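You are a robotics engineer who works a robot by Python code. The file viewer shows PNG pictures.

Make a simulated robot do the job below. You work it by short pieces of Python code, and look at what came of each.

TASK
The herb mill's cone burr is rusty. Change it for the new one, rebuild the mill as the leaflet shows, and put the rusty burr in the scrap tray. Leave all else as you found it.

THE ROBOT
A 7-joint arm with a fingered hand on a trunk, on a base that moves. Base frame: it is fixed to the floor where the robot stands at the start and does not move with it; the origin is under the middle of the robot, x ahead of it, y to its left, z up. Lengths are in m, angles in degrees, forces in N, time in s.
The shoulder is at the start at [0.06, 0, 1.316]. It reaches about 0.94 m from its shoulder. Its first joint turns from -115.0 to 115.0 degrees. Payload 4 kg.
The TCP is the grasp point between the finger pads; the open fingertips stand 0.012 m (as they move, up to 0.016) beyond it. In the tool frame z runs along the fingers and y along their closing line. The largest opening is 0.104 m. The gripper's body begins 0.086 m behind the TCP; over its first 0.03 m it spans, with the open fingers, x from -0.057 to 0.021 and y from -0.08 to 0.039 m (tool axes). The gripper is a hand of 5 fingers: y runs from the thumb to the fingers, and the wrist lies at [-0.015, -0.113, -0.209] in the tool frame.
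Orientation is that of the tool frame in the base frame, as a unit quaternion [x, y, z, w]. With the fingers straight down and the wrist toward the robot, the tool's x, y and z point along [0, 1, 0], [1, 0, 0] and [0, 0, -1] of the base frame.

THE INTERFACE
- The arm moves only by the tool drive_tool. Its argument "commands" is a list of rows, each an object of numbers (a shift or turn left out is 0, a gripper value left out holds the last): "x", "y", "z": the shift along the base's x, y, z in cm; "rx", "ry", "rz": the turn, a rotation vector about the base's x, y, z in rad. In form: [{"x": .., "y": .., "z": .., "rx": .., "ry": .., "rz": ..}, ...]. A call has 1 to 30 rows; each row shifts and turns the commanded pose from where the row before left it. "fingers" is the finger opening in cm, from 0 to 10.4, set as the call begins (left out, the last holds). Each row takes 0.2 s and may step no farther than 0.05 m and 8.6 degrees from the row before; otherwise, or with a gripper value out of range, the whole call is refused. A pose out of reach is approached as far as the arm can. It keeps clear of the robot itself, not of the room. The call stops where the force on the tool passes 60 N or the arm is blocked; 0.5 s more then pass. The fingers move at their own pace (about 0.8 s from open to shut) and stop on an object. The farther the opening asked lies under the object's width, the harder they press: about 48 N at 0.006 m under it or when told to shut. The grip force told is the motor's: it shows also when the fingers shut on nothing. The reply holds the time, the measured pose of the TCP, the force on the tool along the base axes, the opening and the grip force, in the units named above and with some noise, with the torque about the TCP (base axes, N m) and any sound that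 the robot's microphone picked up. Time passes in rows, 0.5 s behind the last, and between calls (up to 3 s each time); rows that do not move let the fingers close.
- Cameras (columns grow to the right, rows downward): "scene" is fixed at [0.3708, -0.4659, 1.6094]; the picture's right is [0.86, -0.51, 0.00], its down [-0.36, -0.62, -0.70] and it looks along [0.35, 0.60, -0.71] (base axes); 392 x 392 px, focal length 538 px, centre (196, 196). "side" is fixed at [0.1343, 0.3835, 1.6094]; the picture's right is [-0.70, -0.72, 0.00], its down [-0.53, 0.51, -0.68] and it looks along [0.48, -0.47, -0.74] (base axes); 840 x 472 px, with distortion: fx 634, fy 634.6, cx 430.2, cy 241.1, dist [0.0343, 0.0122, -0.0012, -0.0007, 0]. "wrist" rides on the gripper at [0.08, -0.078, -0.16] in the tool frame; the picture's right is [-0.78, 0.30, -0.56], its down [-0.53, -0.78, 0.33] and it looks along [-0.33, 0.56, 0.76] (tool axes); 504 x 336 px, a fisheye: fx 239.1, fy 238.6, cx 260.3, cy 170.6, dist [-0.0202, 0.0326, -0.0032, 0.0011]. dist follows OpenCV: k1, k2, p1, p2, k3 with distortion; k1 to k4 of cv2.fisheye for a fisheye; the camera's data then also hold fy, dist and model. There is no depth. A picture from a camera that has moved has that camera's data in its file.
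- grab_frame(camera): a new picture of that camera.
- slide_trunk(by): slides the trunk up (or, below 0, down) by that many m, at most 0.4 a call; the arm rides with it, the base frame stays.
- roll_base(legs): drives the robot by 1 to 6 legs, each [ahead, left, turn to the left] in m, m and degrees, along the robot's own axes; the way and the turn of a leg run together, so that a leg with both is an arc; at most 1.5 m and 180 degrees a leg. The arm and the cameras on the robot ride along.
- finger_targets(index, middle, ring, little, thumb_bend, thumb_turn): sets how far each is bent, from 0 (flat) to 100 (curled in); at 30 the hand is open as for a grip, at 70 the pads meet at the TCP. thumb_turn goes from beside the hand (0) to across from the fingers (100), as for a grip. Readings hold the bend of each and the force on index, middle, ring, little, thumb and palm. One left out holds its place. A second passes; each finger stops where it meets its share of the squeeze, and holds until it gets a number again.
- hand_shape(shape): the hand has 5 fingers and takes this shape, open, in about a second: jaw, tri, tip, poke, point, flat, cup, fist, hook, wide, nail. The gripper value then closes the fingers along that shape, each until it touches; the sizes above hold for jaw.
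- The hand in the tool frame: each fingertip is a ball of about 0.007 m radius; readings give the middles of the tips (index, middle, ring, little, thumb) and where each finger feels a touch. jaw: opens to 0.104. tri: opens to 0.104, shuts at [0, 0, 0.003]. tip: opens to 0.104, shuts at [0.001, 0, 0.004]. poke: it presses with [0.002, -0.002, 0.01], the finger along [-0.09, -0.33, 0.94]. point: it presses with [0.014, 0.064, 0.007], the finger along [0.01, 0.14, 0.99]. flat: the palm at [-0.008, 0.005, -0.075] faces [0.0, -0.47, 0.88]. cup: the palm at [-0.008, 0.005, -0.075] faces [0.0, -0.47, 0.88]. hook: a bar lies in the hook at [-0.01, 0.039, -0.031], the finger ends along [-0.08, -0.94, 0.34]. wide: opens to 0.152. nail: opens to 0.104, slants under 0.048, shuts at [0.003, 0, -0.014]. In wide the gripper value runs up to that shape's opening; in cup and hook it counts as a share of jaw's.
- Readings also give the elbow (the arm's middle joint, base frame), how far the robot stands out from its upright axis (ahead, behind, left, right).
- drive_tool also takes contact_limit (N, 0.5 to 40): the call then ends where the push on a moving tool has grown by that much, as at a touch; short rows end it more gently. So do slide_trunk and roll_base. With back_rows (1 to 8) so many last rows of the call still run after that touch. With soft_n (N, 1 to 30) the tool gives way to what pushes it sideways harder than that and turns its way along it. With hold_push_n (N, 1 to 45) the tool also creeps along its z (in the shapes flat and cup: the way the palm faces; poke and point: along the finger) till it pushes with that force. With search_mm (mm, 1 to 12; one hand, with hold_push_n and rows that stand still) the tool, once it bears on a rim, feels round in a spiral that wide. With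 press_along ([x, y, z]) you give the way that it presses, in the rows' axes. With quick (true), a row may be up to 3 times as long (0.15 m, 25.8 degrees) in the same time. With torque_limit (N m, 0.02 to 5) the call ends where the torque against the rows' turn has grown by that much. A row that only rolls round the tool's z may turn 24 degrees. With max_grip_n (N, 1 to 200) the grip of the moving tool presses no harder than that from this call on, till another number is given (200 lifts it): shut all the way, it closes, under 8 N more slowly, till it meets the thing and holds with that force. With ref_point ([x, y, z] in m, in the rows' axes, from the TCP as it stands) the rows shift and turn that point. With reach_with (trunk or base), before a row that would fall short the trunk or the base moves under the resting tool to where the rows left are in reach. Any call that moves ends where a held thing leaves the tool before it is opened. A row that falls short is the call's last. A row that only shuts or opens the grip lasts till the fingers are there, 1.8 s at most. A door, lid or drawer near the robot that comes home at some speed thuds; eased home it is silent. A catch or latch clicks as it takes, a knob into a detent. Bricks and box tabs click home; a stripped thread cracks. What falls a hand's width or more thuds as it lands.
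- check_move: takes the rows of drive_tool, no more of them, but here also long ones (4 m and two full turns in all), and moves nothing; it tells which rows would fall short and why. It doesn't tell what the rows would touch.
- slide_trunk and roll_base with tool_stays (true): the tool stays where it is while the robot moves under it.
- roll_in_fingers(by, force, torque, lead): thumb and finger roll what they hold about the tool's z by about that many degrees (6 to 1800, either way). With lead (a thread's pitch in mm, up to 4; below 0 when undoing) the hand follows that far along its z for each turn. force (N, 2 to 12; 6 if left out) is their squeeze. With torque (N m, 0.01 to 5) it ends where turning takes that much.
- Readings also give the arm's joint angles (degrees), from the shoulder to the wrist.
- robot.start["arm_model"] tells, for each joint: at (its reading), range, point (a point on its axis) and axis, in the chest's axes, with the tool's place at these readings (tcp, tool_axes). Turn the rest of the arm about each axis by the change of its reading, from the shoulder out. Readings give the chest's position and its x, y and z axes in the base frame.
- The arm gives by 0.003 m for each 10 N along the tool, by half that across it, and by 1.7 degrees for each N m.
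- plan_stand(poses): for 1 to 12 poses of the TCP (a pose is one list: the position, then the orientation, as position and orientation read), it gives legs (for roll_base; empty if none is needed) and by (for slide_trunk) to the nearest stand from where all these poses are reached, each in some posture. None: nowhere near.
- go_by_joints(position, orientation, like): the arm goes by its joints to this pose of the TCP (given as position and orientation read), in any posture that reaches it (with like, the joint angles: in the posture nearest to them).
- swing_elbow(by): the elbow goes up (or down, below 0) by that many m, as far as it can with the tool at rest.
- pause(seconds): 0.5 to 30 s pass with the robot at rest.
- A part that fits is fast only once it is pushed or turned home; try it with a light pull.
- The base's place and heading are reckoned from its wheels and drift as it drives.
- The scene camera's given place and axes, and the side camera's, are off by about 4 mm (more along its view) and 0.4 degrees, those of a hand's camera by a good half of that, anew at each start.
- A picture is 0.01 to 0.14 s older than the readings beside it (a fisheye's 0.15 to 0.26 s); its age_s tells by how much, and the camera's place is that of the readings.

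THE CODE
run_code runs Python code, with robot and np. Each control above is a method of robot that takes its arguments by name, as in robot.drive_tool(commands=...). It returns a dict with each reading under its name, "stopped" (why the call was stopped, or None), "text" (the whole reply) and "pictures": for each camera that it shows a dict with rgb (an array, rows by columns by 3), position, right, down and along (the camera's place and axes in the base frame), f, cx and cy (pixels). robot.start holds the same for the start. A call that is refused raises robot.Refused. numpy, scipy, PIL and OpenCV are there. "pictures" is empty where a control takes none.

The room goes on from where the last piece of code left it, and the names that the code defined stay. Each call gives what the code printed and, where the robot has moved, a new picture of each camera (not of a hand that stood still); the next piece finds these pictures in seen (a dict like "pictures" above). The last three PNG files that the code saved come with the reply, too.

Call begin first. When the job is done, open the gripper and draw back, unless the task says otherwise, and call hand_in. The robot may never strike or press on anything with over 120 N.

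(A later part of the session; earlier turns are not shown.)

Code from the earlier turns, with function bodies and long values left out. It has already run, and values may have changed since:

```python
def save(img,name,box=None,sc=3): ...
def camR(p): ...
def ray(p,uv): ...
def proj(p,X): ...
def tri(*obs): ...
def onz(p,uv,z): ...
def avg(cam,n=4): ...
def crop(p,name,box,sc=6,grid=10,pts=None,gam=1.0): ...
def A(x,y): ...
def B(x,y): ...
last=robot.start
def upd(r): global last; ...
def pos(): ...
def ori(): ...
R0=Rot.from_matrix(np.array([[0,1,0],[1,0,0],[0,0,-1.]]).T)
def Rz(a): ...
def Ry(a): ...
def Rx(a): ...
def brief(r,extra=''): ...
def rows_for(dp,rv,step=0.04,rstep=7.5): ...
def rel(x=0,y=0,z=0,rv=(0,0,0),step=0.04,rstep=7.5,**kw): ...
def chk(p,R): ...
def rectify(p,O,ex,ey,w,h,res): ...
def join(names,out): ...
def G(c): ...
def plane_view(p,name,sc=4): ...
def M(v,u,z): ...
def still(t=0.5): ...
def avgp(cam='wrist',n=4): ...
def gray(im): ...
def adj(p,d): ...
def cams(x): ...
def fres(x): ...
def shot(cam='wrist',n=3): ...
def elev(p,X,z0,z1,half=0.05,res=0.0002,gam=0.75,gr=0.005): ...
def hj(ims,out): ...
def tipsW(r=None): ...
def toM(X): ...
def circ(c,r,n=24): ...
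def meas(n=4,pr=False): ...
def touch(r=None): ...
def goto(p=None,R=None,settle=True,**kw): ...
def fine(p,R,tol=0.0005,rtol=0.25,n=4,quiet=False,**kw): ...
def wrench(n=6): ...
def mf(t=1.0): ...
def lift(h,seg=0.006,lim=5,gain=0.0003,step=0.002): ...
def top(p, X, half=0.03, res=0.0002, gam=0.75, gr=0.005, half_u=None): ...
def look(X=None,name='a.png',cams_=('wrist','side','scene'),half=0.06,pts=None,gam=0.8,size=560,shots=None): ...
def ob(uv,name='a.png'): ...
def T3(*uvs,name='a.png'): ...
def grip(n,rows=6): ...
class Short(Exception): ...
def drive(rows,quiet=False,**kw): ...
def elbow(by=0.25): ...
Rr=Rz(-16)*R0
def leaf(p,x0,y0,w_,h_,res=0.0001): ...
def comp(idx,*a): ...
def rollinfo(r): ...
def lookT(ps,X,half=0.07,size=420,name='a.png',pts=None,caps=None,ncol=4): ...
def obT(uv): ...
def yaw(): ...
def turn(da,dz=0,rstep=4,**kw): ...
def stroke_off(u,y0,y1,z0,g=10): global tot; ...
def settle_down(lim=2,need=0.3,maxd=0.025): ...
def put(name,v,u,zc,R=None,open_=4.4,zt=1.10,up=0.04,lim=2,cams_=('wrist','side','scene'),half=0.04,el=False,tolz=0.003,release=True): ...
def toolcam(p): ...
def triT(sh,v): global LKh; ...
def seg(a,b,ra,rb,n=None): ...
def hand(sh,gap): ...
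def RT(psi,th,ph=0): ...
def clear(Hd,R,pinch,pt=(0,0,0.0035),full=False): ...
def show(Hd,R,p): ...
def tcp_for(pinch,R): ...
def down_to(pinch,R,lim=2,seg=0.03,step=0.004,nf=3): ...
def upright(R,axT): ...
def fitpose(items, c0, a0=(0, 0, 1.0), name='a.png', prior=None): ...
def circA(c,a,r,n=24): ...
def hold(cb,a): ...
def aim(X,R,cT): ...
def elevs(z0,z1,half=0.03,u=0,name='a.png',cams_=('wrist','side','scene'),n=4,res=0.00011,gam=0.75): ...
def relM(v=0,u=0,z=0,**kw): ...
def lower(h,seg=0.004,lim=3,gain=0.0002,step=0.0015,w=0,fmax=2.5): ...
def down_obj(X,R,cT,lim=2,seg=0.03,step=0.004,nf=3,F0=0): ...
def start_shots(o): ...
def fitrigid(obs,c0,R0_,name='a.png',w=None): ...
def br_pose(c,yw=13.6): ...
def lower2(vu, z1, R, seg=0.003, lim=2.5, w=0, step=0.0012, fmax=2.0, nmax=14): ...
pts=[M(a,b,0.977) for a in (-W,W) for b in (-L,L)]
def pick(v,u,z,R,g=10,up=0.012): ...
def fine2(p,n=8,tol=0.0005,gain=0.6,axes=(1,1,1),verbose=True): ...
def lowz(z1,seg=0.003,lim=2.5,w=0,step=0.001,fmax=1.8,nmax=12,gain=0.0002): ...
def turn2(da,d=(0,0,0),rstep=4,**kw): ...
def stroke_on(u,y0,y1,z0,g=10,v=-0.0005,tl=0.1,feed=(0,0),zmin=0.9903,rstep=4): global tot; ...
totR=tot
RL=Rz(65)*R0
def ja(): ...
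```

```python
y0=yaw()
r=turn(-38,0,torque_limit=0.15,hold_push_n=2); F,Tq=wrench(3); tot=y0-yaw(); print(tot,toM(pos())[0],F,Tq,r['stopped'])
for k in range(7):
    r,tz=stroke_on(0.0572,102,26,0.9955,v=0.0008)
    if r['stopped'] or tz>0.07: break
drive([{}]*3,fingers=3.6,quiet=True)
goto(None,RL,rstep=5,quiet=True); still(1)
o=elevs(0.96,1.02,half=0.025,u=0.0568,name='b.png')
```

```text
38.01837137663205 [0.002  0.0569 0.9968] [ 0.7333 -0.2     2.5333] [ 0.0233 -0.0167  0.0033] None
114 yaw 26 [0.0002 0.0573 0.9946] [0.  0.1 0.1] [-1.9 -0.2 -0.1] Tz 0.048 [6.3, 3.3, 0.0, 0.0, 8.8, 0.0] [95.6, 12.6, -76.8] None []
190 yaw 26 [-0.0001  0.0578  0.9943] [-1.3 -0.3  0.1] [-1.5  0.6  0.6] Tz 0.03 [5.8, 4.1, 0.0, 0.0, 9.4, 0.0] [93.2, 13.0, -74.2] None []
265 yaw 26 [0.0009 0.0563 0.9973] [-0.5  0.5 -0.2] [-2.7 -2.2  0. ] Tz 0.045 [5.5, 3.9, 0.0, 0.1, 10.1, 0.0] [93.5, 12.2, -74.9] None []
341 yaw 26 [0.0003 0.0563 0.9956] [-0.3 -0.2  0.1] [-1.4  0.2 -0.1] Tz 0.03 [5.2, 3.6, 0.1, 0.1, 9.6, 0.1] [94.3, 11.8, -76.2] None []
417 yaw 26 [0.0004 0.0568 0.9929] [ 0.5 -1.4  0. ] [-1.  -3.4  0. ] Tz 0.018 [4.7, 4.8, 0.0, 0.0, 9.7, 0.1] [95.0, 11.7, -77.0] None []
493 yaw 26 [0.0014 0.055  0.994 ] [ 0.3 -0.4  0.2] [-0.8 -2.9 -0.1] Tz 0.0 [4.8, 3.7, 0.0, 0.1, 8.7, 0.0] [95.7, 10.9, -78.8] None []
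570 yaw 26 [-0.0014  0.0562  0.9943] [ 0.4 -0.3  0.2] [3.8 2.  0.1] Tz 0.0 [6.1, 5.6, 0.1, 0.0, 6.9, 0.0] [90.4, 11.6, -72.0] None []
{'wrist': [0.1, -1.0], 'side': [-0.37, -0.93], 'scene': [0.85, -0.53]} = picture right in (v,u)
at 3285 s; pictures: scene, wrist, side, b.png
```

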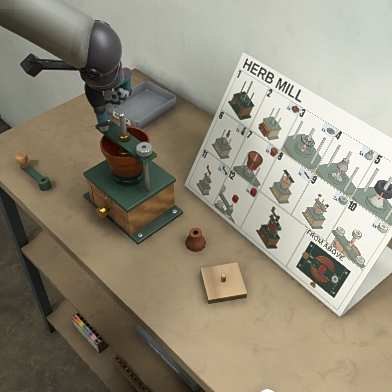

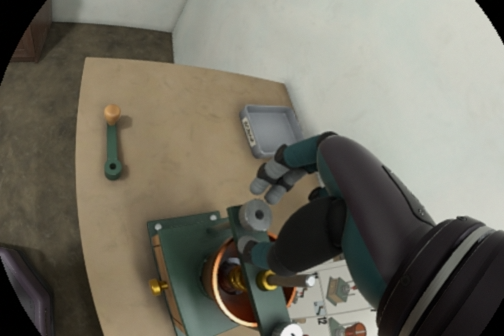

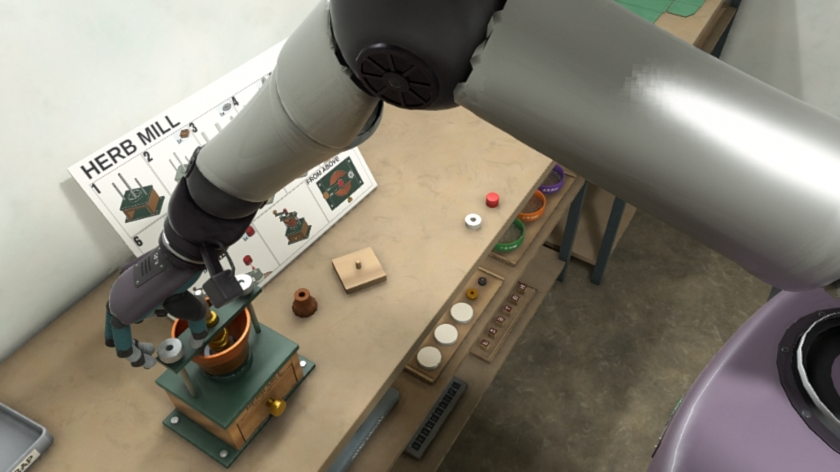

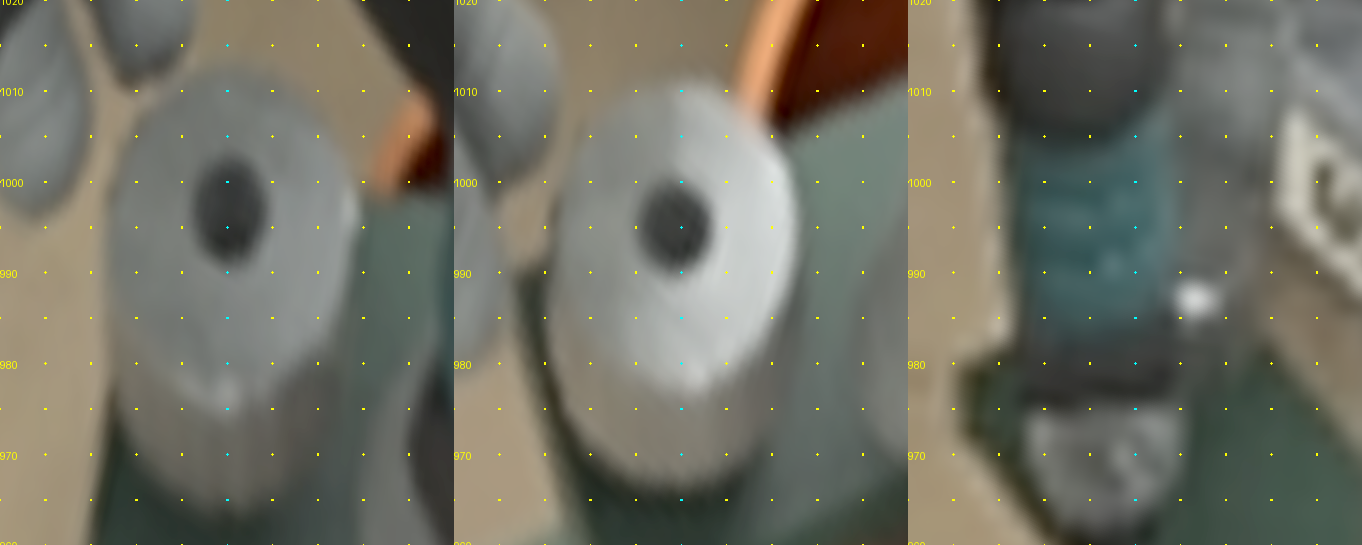

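```python
for k in range(15):
    r,tz=stroke_on(0.0568,102,26,0.9955,v=0.0004)
    if r['stopped'] or tz>0.075: break
print(wrench(8))
o=elevs(0.96,1.02,half=0.025,u=0.0568,name='b.png')
```

```text
646 yaw 26 [0.0009 0.059  0.992 ] [-1.6  1.   0.1] [-1.9  3.4 -0.1] Tz 0.032 [4.9, 5.1, 0.1, 0.0, 8.8, 0.0] [91.3, 10.7, -74.3] None []
722 yaw 26 [-0.0002  0.0578  0.9929] [-1.   1.2 -0.5] [2.4 2.1 0. ] Tz 0.03 [6.1, 5.4, 0.0, 0.0, 7.2, 0.0] [90.4, 9.8, -74.2] None []
798 yaw 26 [0.0001 0.0571 0.9931] [-0.5  1.2 -0. ] [-1.6  1.1 -0.2] Tz 0.038 [4.3, 4.4, 0.0, 0.0, 8.3, 0.0] [88.7, 10.2, -72.4] None []
874 yaw 26 [0.0007 0.0569 0.9928] [-1.3 -0.8  0.4] [-2.4  2.5 -0.5] Tz 0.02 [4.8, 3.9, 0.0, 0.1, 9.0, 0.0] [94.5, 8.4, -80.2] None []
950 yaw 26 [-0.0003  0.0578  0.9918] [ 0.2  0.8 -0.1] [ 1.9 -1.2  0.2] Tz 0.0 [5.7, 5.7, 0.0, 0.1, 8.9, 0.0] [88.4, 10.3, -72.8] None []
1026 yaw 26 [-0.0003  0.057   0.9944] [-0.6  1.1  0.3] [-0.9  2.4  0.2] Tz 0.018 [6.3, 3.7, 0.1, 0.0, 8.5, 0.0] [89.4, 9.3, -74.0] None []
1102 yaw 26 [-0.0025  0.0588  0.9903] [-0.7 -0.3 -0.1] [ 3.2  3.  -0.3] Tz 0.032 [6.0, 6.5, 0.0, 0.0, 7.8, 0.0] [88.7, 8.2, -73.6] None []
1178 yaw 26 [-0.0004  0.0567  0.9931] [-1.1  2.3 -0.2] [-0.5  2.9 -0.9] Tz 0.05 [4.3, 3.8, 0.0, 0.0, 6.7, 0.1] [88.0, 7.8, -74.1] None []
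1255 yaw 26 [0.0013 0.0572 0.9914] [-0.6  1.   0. ] [ 2.1 -1.1 -0. ] Tz 0.01 [6.5, 5.6, 0.0, 0.1, 8.7, 0.0] [87.0, 7.7, -72.6] None []
1331 yaw 26 [-0.0022  0.0583  0.9917] [ 0.2 -0.1 -0. ] [ 3.4 -0.2  0.5] Tz 0.025 [6.2, 5.8, 0.1, 0.0, 7.9, 0.0] [93.5, 5.4, -82.3] None []
1407 yaw 26 [-0.0006  0.0573  0.9909] [-0.2  0.5 -0.2] [-2.7  1.7  0.2] Tz 0.028 [5.2, 3.5, 0.0, 0.0, 8.8, 0.0] [87.5, 7.8, -73.9] None []
1484 yaw 26 [0.0006 0.0575 0.99  ] [-0.4  2.1  0. ] [-1.3  0.6 -0.3] Tz 0.025 [4.4, 1.5, 0.1, 0.0, 6.5, 0.0] [88.4, 5.8, -76.6] None []
1559 yaw 26 [0.0011 0.0553 0.9906] [-0.9  0.5 -0.1] [-2.4  0.3 -0.8] Tz 0.048 [6.3, 3.0, 0.2, 0.1, 9.3, 0.0] [85.6, 6.3, -73.8] None []
t3602.1 p[0.6278, 0.3158, 0.9893] ypr[63.4  0.3  0.2] F[-0.2, 1.8, -0.3] T[0.01, -0.02, 0.08] gap 0.0189 g10.2 ff[7.4, 5.0, 0.0, 0.1, 8.0, 0.0] STOP:stopped in row 11: the torque grew by the amount asked; the commanded pose is now the measured one 
1598 yaw 63 [0.0002 0.0555 0.9893] [ 0.4  1.6 -0.3] [ 0.8  2.4 -0. ] Tz 0.045 [7.6, 6.4, 0.0, 0.0, 8.3, 0.0] [73.9, 31.5, -99.9] stopped in row 11: the torque grew by the amount asked; the commanded pose is now the measured one []
(array([0.975 , 2.2875, 0.0375]), array([ 0.0225, -0.0075,  0.0537]))
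{'wrist': [0.05, -1.0], 'side': [-0.37, -0.93], 'scene': [0.85, -0.53]} = picture right in (v,u)
at 3608 s; pictures: scene, wrist, side, b.png
```

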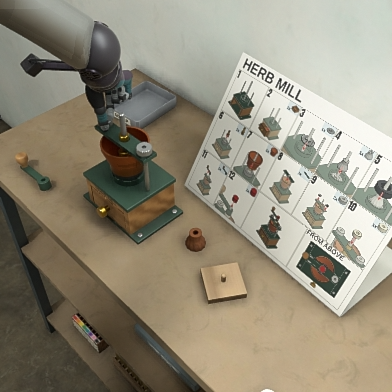

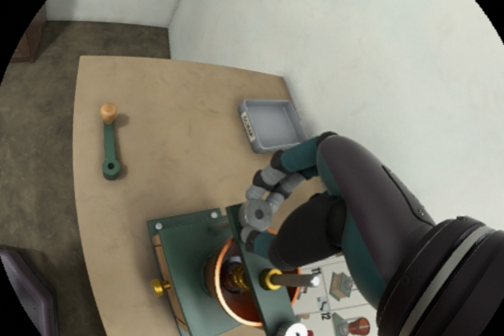

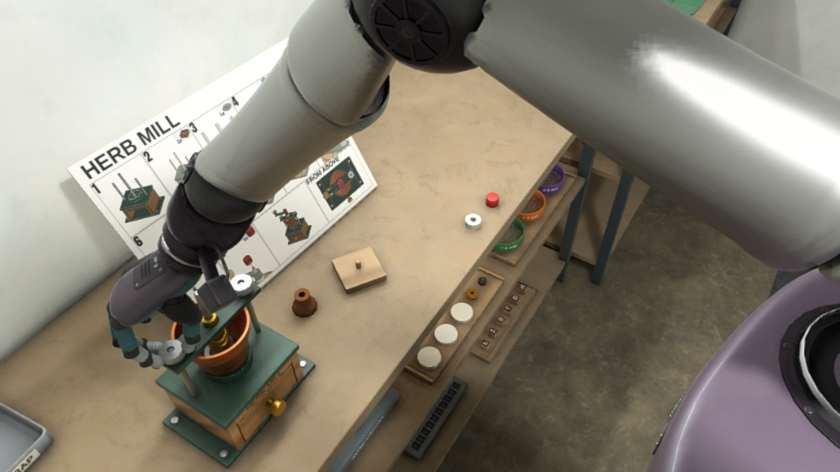

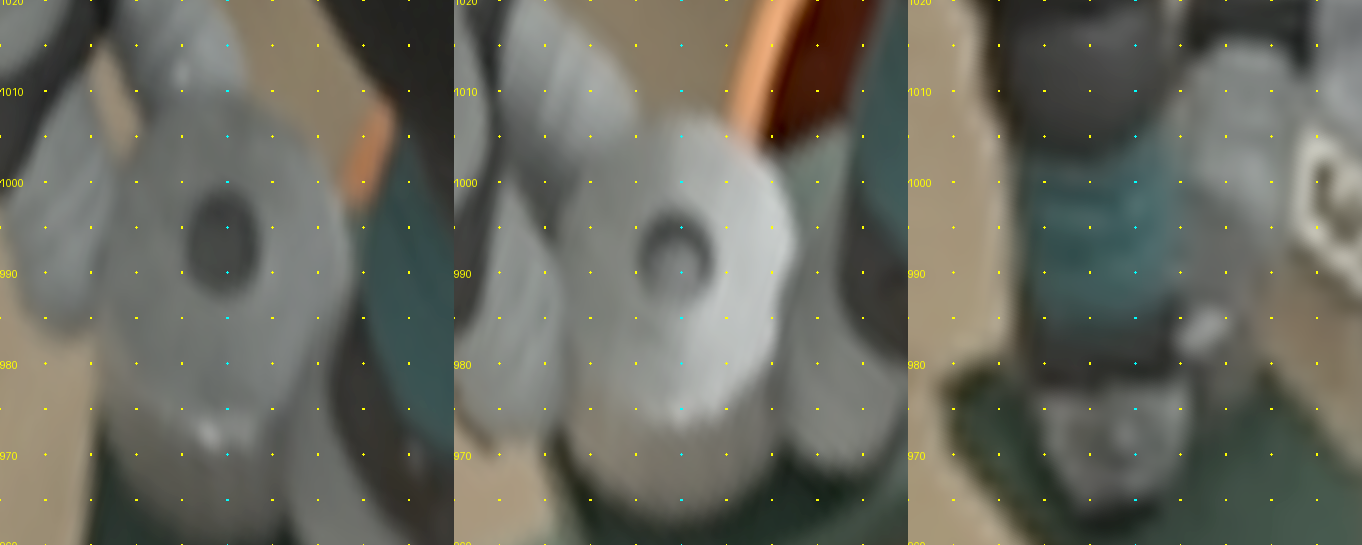

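```python
totL=tot
drive([{}]*3,fingers=3.6,quiet=True)
r=rel(z=0.025,step=0.004,quiet=True,contact_limit=3); print(r['stopped'],touch())
rel(z=0.07,step=0.015,quiet=True)
goto(M(-0.0005,-0.0562,1.09),Rz(50)*R0,step=0.02,rstep=4,quiet=True,settle=False); still(1); ja()
o={c:shot(c,4) for c in ('wrist','side','scene')}
look(M(0,0,0.98),half=0.085,name='a.png',shots=o,size=750,cams_=('side','scene'),pts=pts)
look(M(0,0,0.98),half=0.085,name='b.png',shots=start_shots(o),size=750,cams_=('side','scene'),pts=pts);
```

```text
None None
[-0.0001 -0.0539  1.0901] 50 [-22.7, 51.8, -16.5, 82.0, 71.5, 34.5, -91.8] [0.3139, 0.1044, 1.5358]
at 3616 s; pictures: scene, wrist, side, a.png, b.png
```

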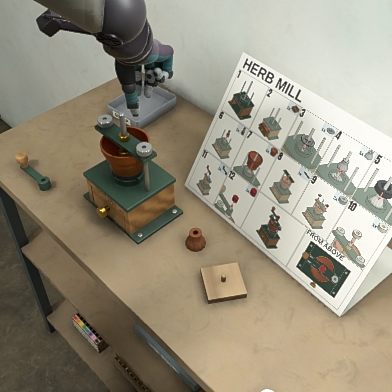

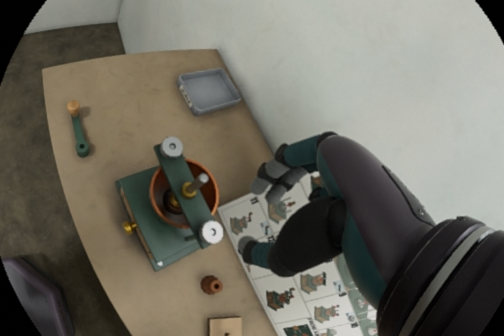

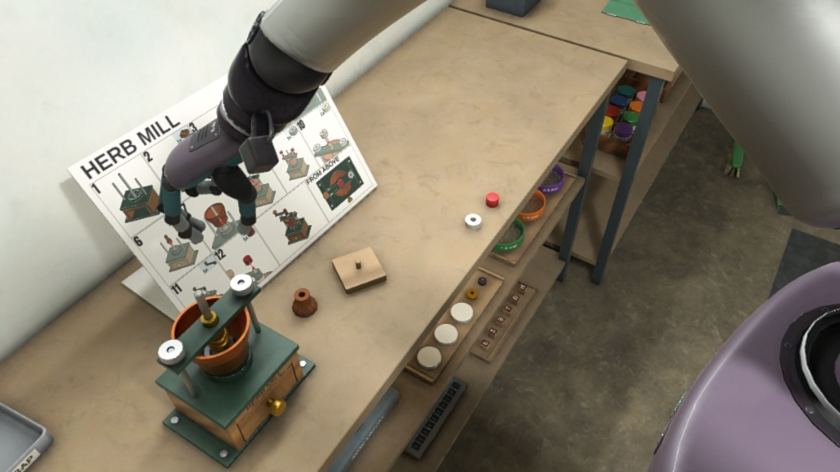

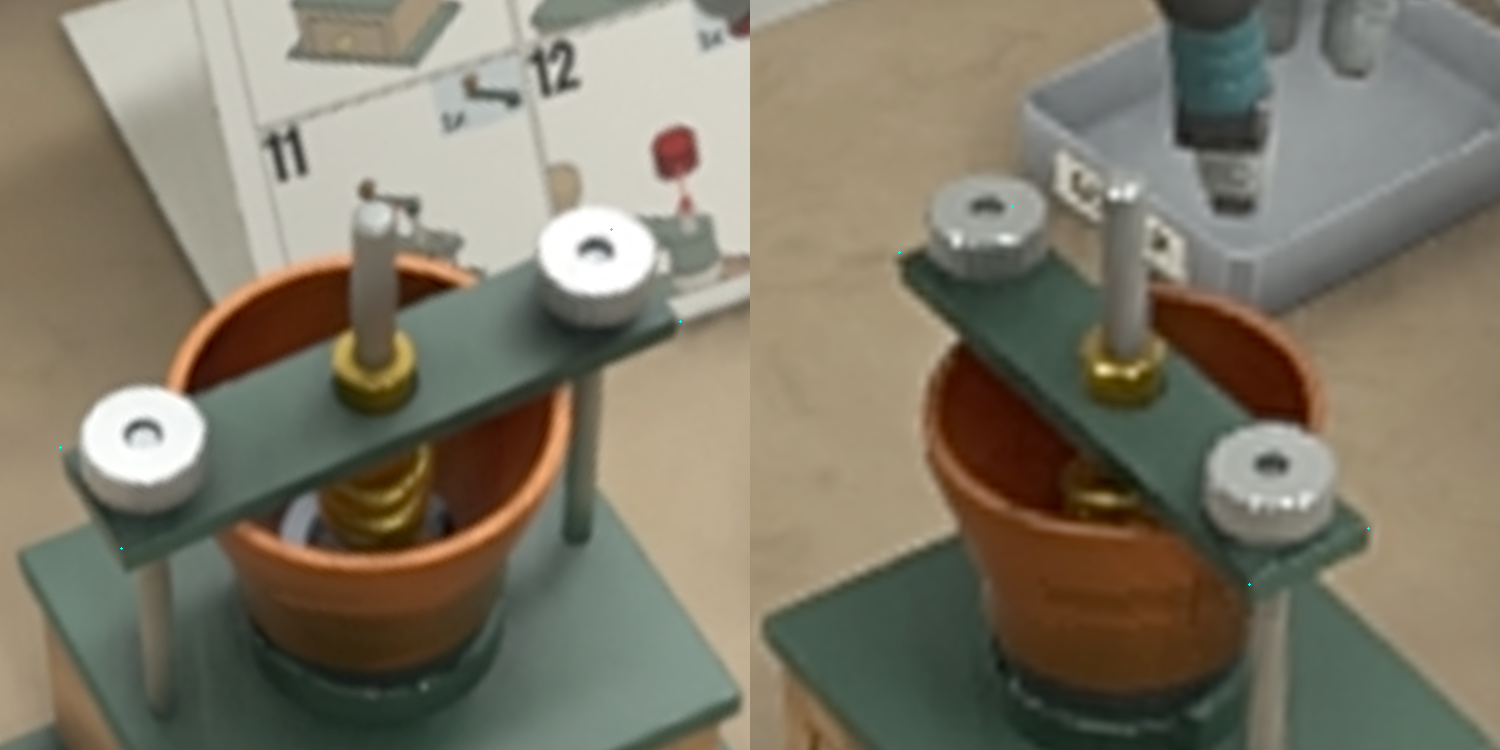

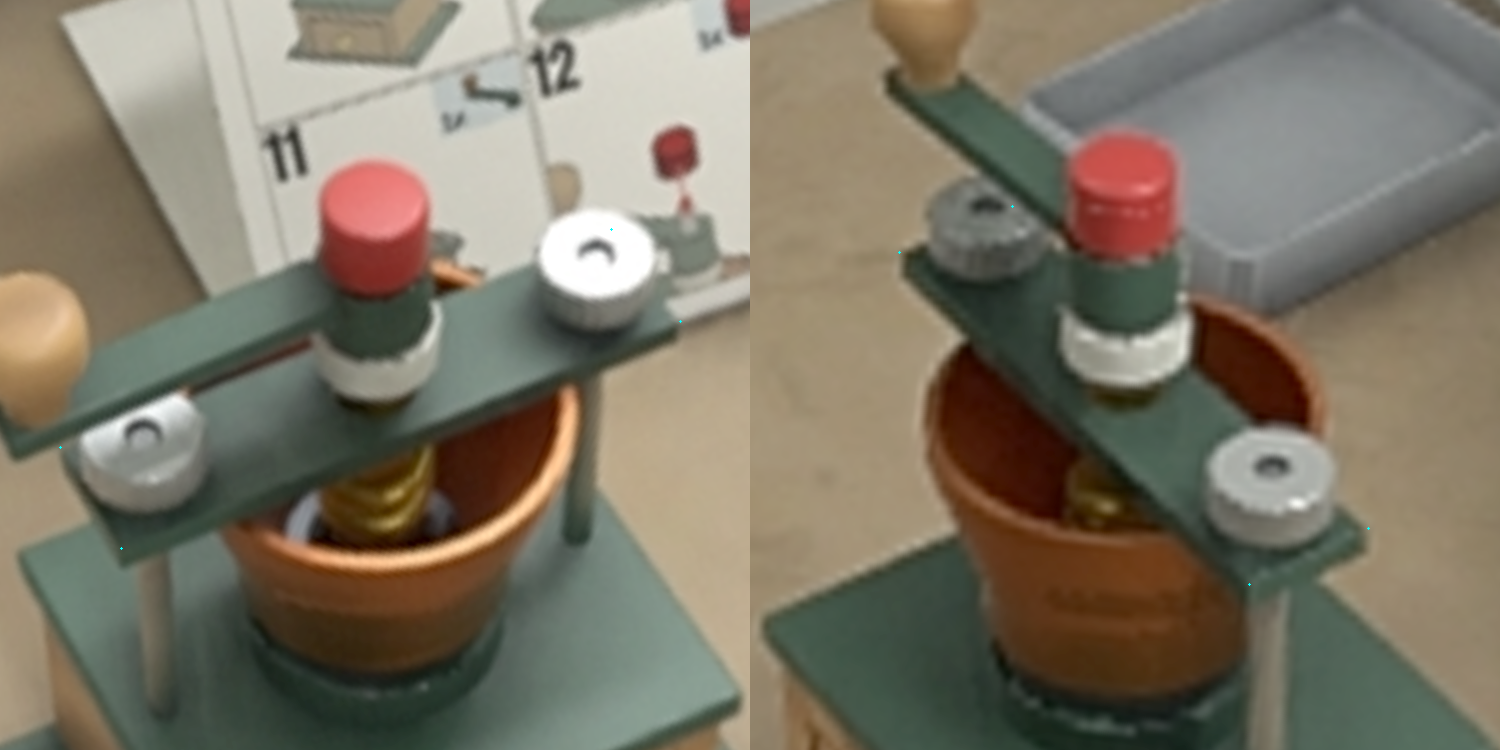

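```python
goto(M(-0.0005,-0.0562,1.02),Rz(50)*R0,step=0.01,quiet=True)
fine(M(-0.0005,-0.0562,1.01),Rz(50)*R0,n=2)
r=goto(M(-0.0005,-0.0562,0.9915),None,step=0.003,contact_limit=2.5,quiet=True); print(r['stopped'],touch())
tot=totR
for k in range(7):
    r,tz=stroke_on(-0.0562,55,-25,0.9953,tl=0.11)
    if r['stopped'] or tz>0.075: break
print(wrench(8))
o=elevs(0.96,1.02,half=0.025,u=-0.0568,name='b.png')
```

```text
fine M [-0.0008 -0.0573  1.0078] err [-0.1 -1.1 -2.2] ang 0.23 it1 F[0.3, 0.8, -0.3]
None None
1299 yaw -25 [ 0.0012 -0.0556  0.9917] [-1.   1.  -0.2] [ 2.  -3.3 -0.1] Tz 0.045 [4.5, 6.6, 0.0, 0.0, 7.4, 0.0] [129.6, -24.6, -78.8] None []
1379 yaw -25 [ 0.0019 -0.0578  0.9903] [-0.5  0.6 -0.2] [-1.3  0.5  0. ] Tz 0.053 [3.9, 4.3, 0.1, 0.0, 8.7, 0.0] [132.8, -22.8, -80.3] None []
1458 yaw -24 [ 0.0007 -0.0557  0.991 ] [0.4 0.2 0.3] [ 1.7 -0.  -0.1] Tz 0.112 [6.7, 5.2, 0.0, 0.1, 9.2, 0.0] [135.6, -21.8, -82.0] None []
(array([0.9   , 0.0625, 0.1625]), array([-0.0025, -0.0063,  0.0813]))
{'wrist': [-1.0, -0.08], 'side': [-0.54, -0.84], 'scene': [0.8, -0.6]} = picture right in (v,u)
at 3700 s; pictures: scene, wrist, side, b.png
```

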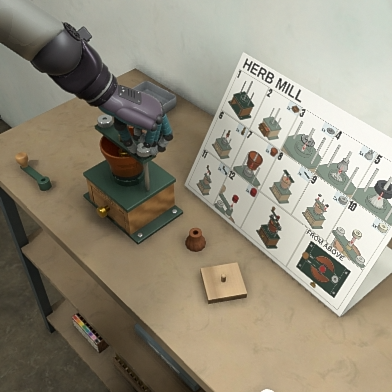

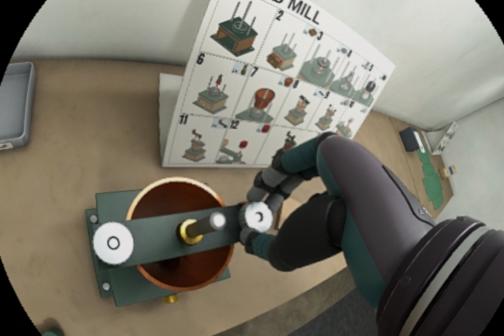

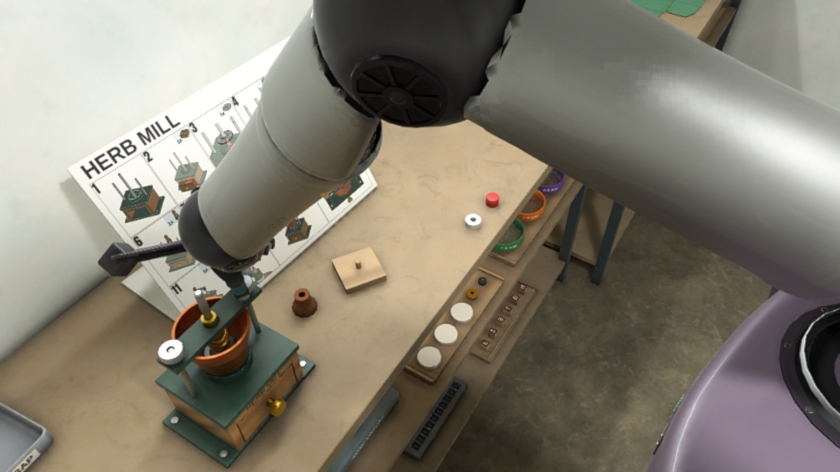

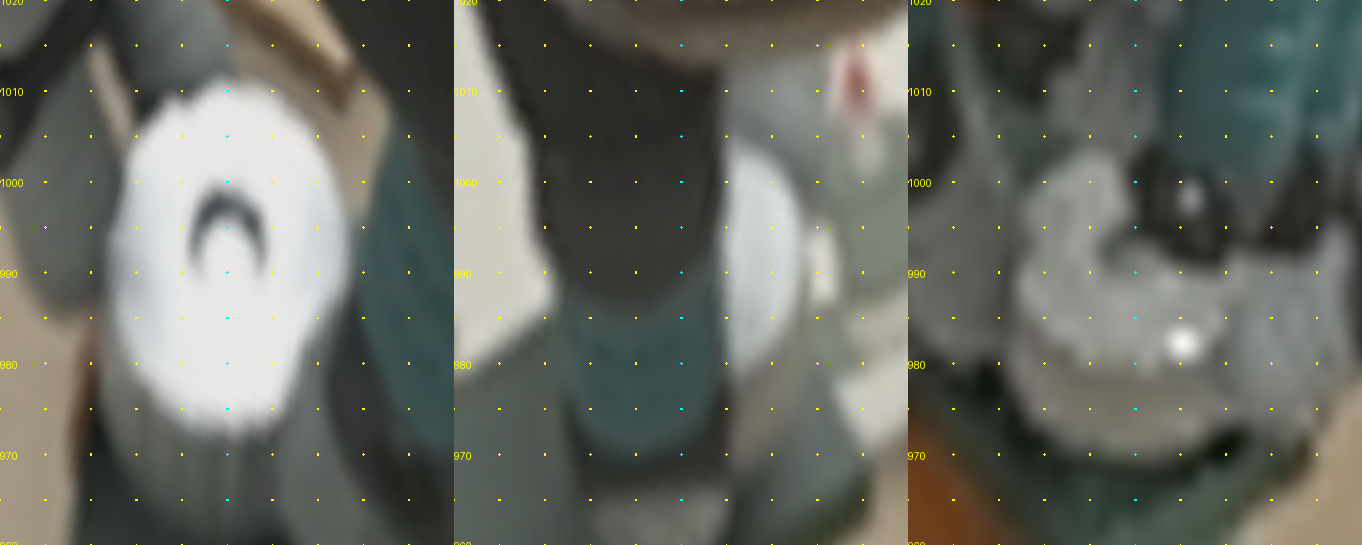

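```python
def snug(u,v,y0,tmax=0.14,g=13,da=4,nmax=12):
    global tot
    drive([{}]*3,fingers=3.6,quiet=True)
    goto(M(v,u,0.9905),Rz(y0)*R0,rstep=5,quiet=True)
    fine(M(v,u,0.9905),Rz(y0)*R0,n=3,tol=0.001,rtol=0.6,quiet=True)
    F,Tb=wrench(8); print('bias',Tb)
    drive([{}]*7,fingers=0,max_grip_n=g,quiet=True); ya=yaw(); F,T0=wrench(6); print('grip',F,T0,touch())
    for k in range(nmax):
        r=turn(-da,0,rstep=1.0,torque_limit=0.2); F,Tq=wrench(6)
        print(round(ya-yaw(),1),np.round(F,1),'Tz',round(Tq[2],3),last['finger forces'],touch(),r['stopped'],[l for l in r['text'].split('\n') if 'heard' in l])
        if Tq[2]>tmax or r['stopped']: break
    tot+=ya-yaw()
snug(-0.0562,-0.0005,40)
```

```text
bias [ 0.005   0.     -0.0088]
grip [1.8167 0.7    0.    ] [ 0.0133 -0.03   -0.    ] touch: [[0.0054, 0.0114, 0.0047], [-0.0057, 0.0131, 0.0041], -, -, [-0.0003, -0.0115, 0.0029]]
4.1 [ 2.3 -0.4  0.7] Tz 0.053 [6.1, 8.3, 0.0, 0.0, 11.6, 0.0] touch: [[0.0062, 0.0113, 0.0038], [-0.0055, 0.0126, 0.0046], -, -, [0.0, -0.0117, 0.0027]] None []
7.8 [4.  1.6 0. ] Tz 0.1 [7.4, 8.2, 0.1, 0.0, 10.5, 0.0] touch: [[0.0064, 0.0124, 0.0038], [-0.0061, 0.0128, 0.005], -, -, [0.0012, -0.0122, 0.0034]] None []
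11.9 [0.7 2.1 0.5] Tz 0.088 [7.4, 7.0, 0.1, 0.0, 11.5, 0.1] touch: [[0.0056, 0.012, 0.004], [-0.007, 0.0126, 0.0044], -, -, [0.001, -0.0121, 0.0022]] None []
15.6 [-1.7  1.4  0.1] Tz 0.105 [7.0, 6.1, 0.0, 0.0, 12.5, 0.0] touch: [[0.0067, 0.0113, 0.0033], [-0.0058, 0.0122, 0.0037], -, -, [-0.0003, -0.0126, 0.0029]] None []
19.7 [ 1.4  2.  -0.4] Tz 0.11 [8.6, 7.5, 0.0, 0.0, 12.1, 0.0] touch: [[0.0059, 0.0121, 0.0034], [-0.0056, 0.013, 0.0041], -, -, [0.0007, -0.0133, 0.0028]] None []
24.1 [2.1 1.7 1.1] Tz 0.093 [8.3, 6.7, 0.1, 0.0, 11.7, 0.1] touch: [[0.0065, 0.0119, 0.0033], [-0.0066, 0.0121, 0.0049], -, -, [0.0008, -0.012, 0.0024]] None []
28.1 [ 2.3  2.6 -0. ] Tz 0.12 [8.6, 7.2, 0.0, 0.0, 11.0, 0.0] touch: [[0.0055, 0.0119, 0.0037], [-0.0058, 0.0124, 0.0048], -, -, [0.0009, -0.0128, 0.0022]] None []
32.1 [ 2.8  2.2 -0.1] Tz 0.1 [7.1, 7.2, 0.1, 0.0, 10.8, 0.0] touch: [[0.0074, 0.011, 0.0029], [-0.0072, 0.0112, 0.0041], -, -, [0.0009, -0.0132, 0.0031]] None []
36.2 [-0.1  2.1 -0.1] Tz 0.113 [7.3, 6.4, 0.0, 0.0, 12.7, 0.1] touch: [[0.0068, 0.0105, 0.0027], [-0.0064, 0.0122, 0.0038], -, -, [0.0006, -0.0133, 0.0026]] None []
39.9 [2.6 0.2 1.2] Tz 0.127 [8.8, 8.3, 0.1, 0.0, 11.2, 0.0] touch: [[0.0052, 0.0129, 0.0044], [-0.0054, 0.0125, 0.0042], -, -, [0.0012, -0.0115, 0.0032]] None []
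43.7 [3.6 0.7 1.4] Tz 0.135 [9.1, 8.4, 0.0, 0.0, 11.4, 0.0] touch: [[0.0064, 0.0115, 0.0048], [-0.0056, 0.0135, 0.0038], -, -, [0.0012, -0.0128, 0.0033]] None []
47.8 [4.4 0.6 1.3] Tz 0.13 [9.7, 8.8, 0.1, 0.0, 11.2, 0.1] touch: [[0.0062, 0.0122, 0.0047], [-0.0058, 0.0127, 0.0055], -, -, [0.0009, -0.012, 0.0025]] None []
at 3773 s; pictures: scene, wrist, side
```

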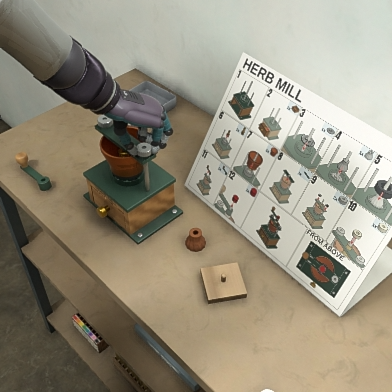

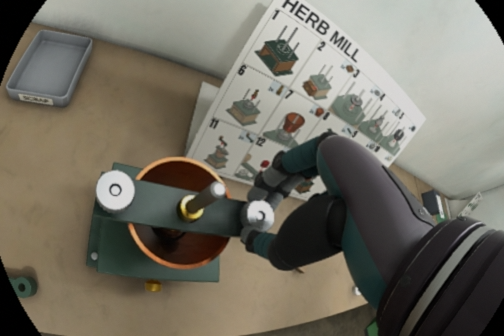

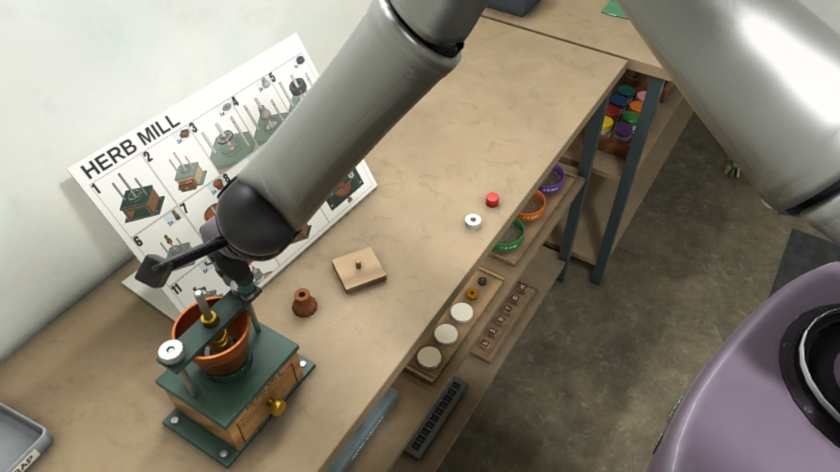

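```python
totR=tot
drive([{}]*3,fingers=3.6,quiet=True)
r=rel(z=0.025,step=0.004,quiet=True,contact_limit=3); print(r['stopped'],touch())
rel(z=0.07,step=0.015,quiet=True); ja()
goto(M(-0.0005,-0.0562,1.085),Rz(30)*R0,step=0.02,rstep=4,quiet=True,settle=False); ja()
chk(M(0.0004,0.0568,1.085),Rz(85)*R0)
```

```text
None None
[-0.003  -0.0578  1.0849] -8 [-2.2, 53.5, 32.6, 87.9, 90.6, -38.9, -83.4] [0.3423, 0.0113, 1.5287]
[ 0.0002 -0.0557  1.0856] 30 [14.6, 59.8, 47.2, 86.8, 101.8, -22.7, -139.7] [0.3534, -0.0757, 1.4963]
would fall short: row 1 (row 1: joint 7 at its end (1 is at the shoulder); short by 0.073 m and 35.0 degrees; another posture of the arm reaches the last pose; with reach_with the robot looks for a place from which the rows are in reach)
fingertips at the last pose, as now bent (base frame): [[0.621, 0.344, 1.081], [0.639, 0.342, 1.081], [0.652, 0.308, 1.14], [0.663, 0.306, 1.147], [0.626, 0.292, 1.082]]
at 3780 s; pictures: scene, wrist, side
```

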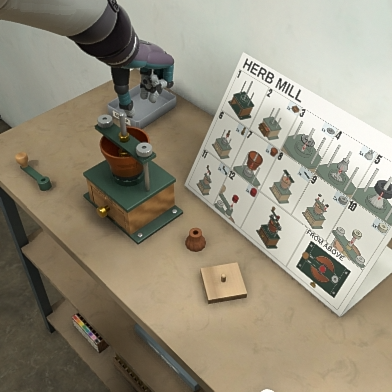

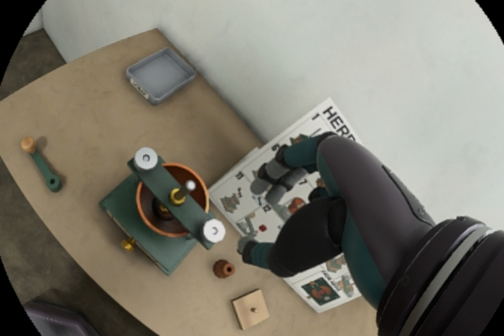

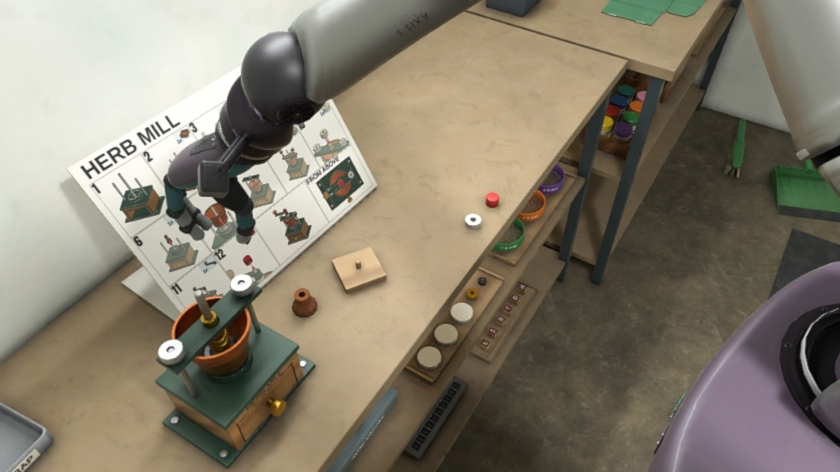

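```python
def flip_route():
    goto(M(-0.09,-0.25,1.12),Rz(-25)*R0,rstep=4,step=0.02,quiet=True,settle=False); ja()
    elbow()
    goto(M(-0.10,-0.30,1.0),Rz(-25)*R0,rstep=4,step=0.02,quiet=True,settle=False); ja()
    goto(M(-0.11,-0.32,0.91),Rz(-25)*R0,rstep=4,step=0.015,quiet=True,settle=False); ja()
    for y in (-5,15,25):
        goto(M(-0.11,-0.32,0.91),Rz(y)*R0,rstep=3,quiet=True,settle=False); ja()
        if last['joint angles'][6]<-150: return False
    return last['joint angles'][5]>0
print(flip_route())
```

```text
[-0.0893 -0.2496  1.1225] -25 [17.3, 38.9, 27.6, 104.2, 92.8, -31.2, -79.7] [0.2735, -0.065, 1.5933]
elbow [0.2697, -0.0491, 1.5937] [13.0, 37.7, 22.0, 104.2, 95.5, -28.2, -80.2] None
[-0.0999 -0.3001  0.9997] -25 [16.1, 55.0, 17.0, 101.0, 59.6, -25.8, -50.5] [0.3348, -0.0806, 1.5224]
[-0.1114 -0.3219  0.9076] -25 [20.9, 69.6, 18.7, 95.0, 42.3, -30.4, -40.6] [0.3671, -0.1143, 1.4401]
[-0.1091 -0.3185  0.9118] -5 [28.8, 70.5, 23.0, 95.0, 22.1, -22.0, -45.8] [0.3506, -0.1591, 1.4371]
[-0.1084 -0.3203  0.9075] 15 [38.2, 74.2, 30.0, 91.1, 3.4, -9.1, -54.7] [0.3258, -0.2071, 1.4194]
[-0.1119 -0.3195  0.9115] 25 [42.8, 76.1, 34.4, 88.8, -3.7, -0.9, -60.6] [0.3075, -0.2307, 1.405]
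False
at 3794 s; pictures: scene, wrist, side
```

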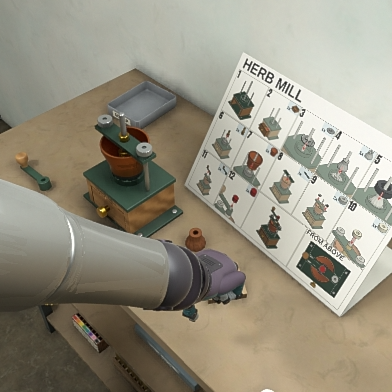

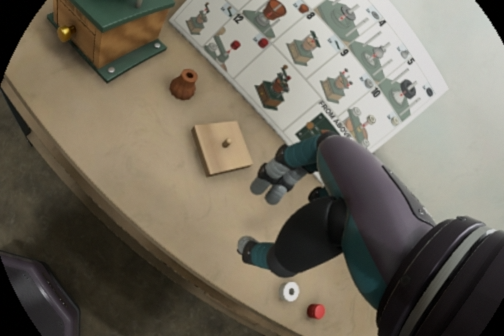

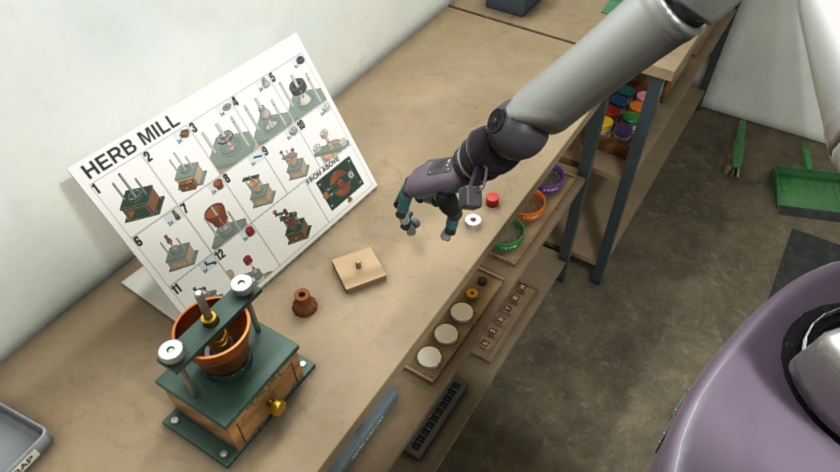

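```python
goto(M(-0.11,-0.32,0.92),Rz(40)*R0,rstep=3,quiet=True,settle=False); ja()
elbow()
goto(M(-0.11,-0.32,1.08),Rz(45)*R0,rstep=3,step=0.015,quiet=True,settle=False); ja()
goto(M(-0.06,-0.12,1.09),Rz(60)*R0,rstep=3,step=0.02,quiet=True,settle=False); ja()
goto(M(0.0004,0.0568,1.08),Rz(85)*R0,rstep=3,step=0.02,quiet=True,settle=False); ja()
goto(M(0.0004,0.0568,1.02),Rz(85)*R0,step=0.01,quiet=True)
fine(M(0.0004,0.0568,1.01),Rz(85)*R0,n=2)
r=goto(M(0.0004,0.0568,0.9915),None,step=0.003,contact_limit=2.5,quiet=True); print(r['stopped'],touch())
tot=totL
snug(0.0568,0.0004,85,tmax=0.125)
```

```text
[-0.1111 -0.3198  0.9192] 40 [46.2, 78.9, 39.8, 83.4, -10.6, 12.9, -69.7] [0.2976, -0.2491, 1.3884]
elbow [0.3458, -0.1675, 1.4381] [30.3, 70.5, 16.0, 83.5, 61.9, 21.4, -124.5] None
[-0.1094 -0.3185  1.0807] 45 [24.6, 48.2, 7.2, 89.8, 51.9, 36.9, -107.2] [0.2977, -0.1111, 1.5528]
[-0.0595 -0.1194  1.0872] 60 [4.9, 47.3, 11.0, 90.6, 49.2, 30.9, -99.2] [0.3153, -0.0222, 1.5585]
[0.0016 0.0557 1.0831] 85 [-14.8, 60.3, 9.2, 64.4, 37.1, 45.5, -91.2] [0.3515, 0.0779, 1.4949]
fine M [-0.001   0.0564  1.0103] err [-1.3 -0.7  0.3] ang 0.22 it1 F[-0.2, 0.0, -0.9]
None None
bias [-0.0075 -0.0062  0.01  ]
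grip [-0.7833  2.6333  0.2833] [0.0117 0.     0.045 ] touch: [[0.0062, 0.0124, 0.0041], [-0.0066, 0.0123, 0.0034], -, -, [0.001, -0.0129, 0.0035]]
4.0 [-0.5 -0.6  1. ] Tz 0.128 [6.4, 5.7, 0.0, 0.0, 12.5, 0.0] touch: [[0.0074, 0.0118, 0.0034], [-0.0076, 0.0104, 0.0046], -, -, [0.0016, -0.0131, 0.003]] None []
at 3842 s; pictures: scene, wrist, side
```

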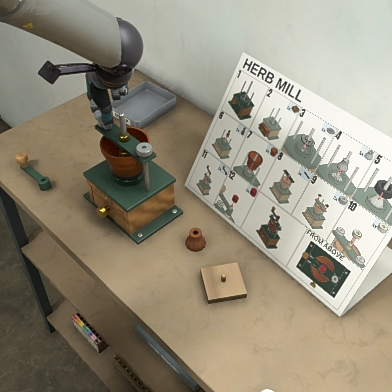

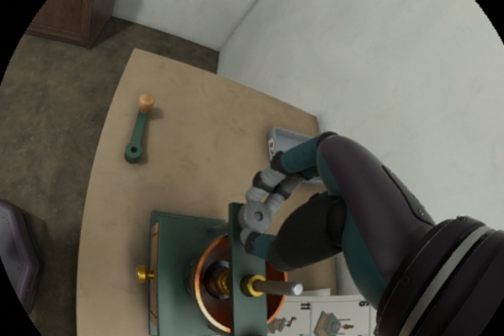

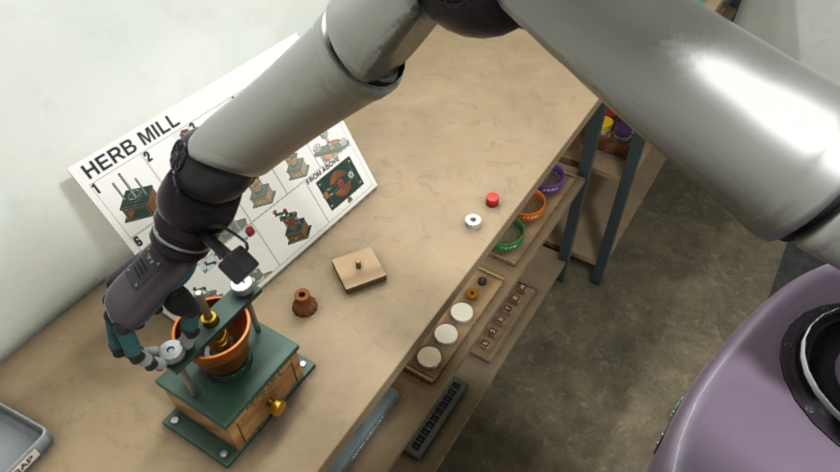

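```python
for k in range(3):
    r=turn(-3,0,rstep=1.0,torque_limit=0.15); F,Tq=wrench(8)
    print(round(85-yaw(),1),np.round(F,1),'Tz',round(Tq[2],3),last['finger forces'],r['stopped'],[l for l in r['text'].split('\n') if 'heard' in l])
    if Tq[2]>0.15: break
drive([{}]*3,fingers=3.6,quiet=True)
r=rel(z=0.025,step=0.004,quiet=True,contact_limit=3); print(r['stopped'],touch())
rel(z=0.07,step=0.015,quiet=True); ja()
goto(M(-0.06,-0.12,1.09),Rz(30)*R0,rstep=4,step=0.02,quiet=True,settle=False); ja()
drive([{}]*3,fingers=4.4,quiet=True)
goto(M(-0.1154,-0.4656,1.0),Rr,rstep=4,step=0.02,quiet=True,settle=False); ja(); elbow()
goto(M(-0.1154,-0.4656,0.85),Rr,step=0.02,quiet=True)
fine(M(-0.1154,-0.4656,0.845),Rr,n=2); ja()
o={c:shot(c,4) for c in ('wrist','side','scene')}
hj([top(o[c],M(-0.1154,-0.4656,0.814),half=0.025,res=0.0001) for c in o],'b.png')
look(M(0,0,0.98),half=0.085,name='a.png',shots=o,size=750,cams_=('side','scene'),pts=pts);
```

```text
7.3 [ 0.6 -0.2  0.2] Tz 0.118 [7.5, 5.0, 0.1, 0.0, 11.9, 0.0] None []
9.7 [-0.1 -0.7  0.3] Tz 0.1 [7.4, 4.9, 0.1, 0.0, 12.4, 0.0] None []
13.2 [-1.8  2.2  0.6] Tz -0.026 [6.0, 8.3, 0.1, 0.0, 12.6, 0.0] None []
None None
[0.0022 0.056  1.0868] 72 [-16.5, 56.8, 7.5, 70.9, 41.0, 35.4, -83.1] [0.3435, 0.0829, 1.5141]
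[-0.0595 -0.1206  1.0886] 30 [2.9, 42.5, 14.0, 100.2, 56.5, 6.5, -80.3] [0.2946, -0.0112, 1.574]
[-0.1158 -0.4624  1.0006] -16 [35.2, 58.9, 16.5, 88.0, 62.0, -5.6, -78.5] [0.3025, -0.1727, 1.4966]
elbow [0.3214, -0.1394, 1.5017] [28.3, 57.9, 6.7, 88.2, -11.1, -3.3, 0.8] None
fine M [-0.116  -0.4641  0.8445] err [-0.9  1.3 -0.5] ang 0.39 it1 F[0.1, -0.3, -0.2]
[-0.116  -0.4641  0.8445] -16 [27.8, 80.7, 5.9, 74.1, -12.1, -11.9, -0.3] [0.3645, -0.1617, 1.3702]
at 3882 s; pictures: scene, wrist, side, b.png, a.png
```

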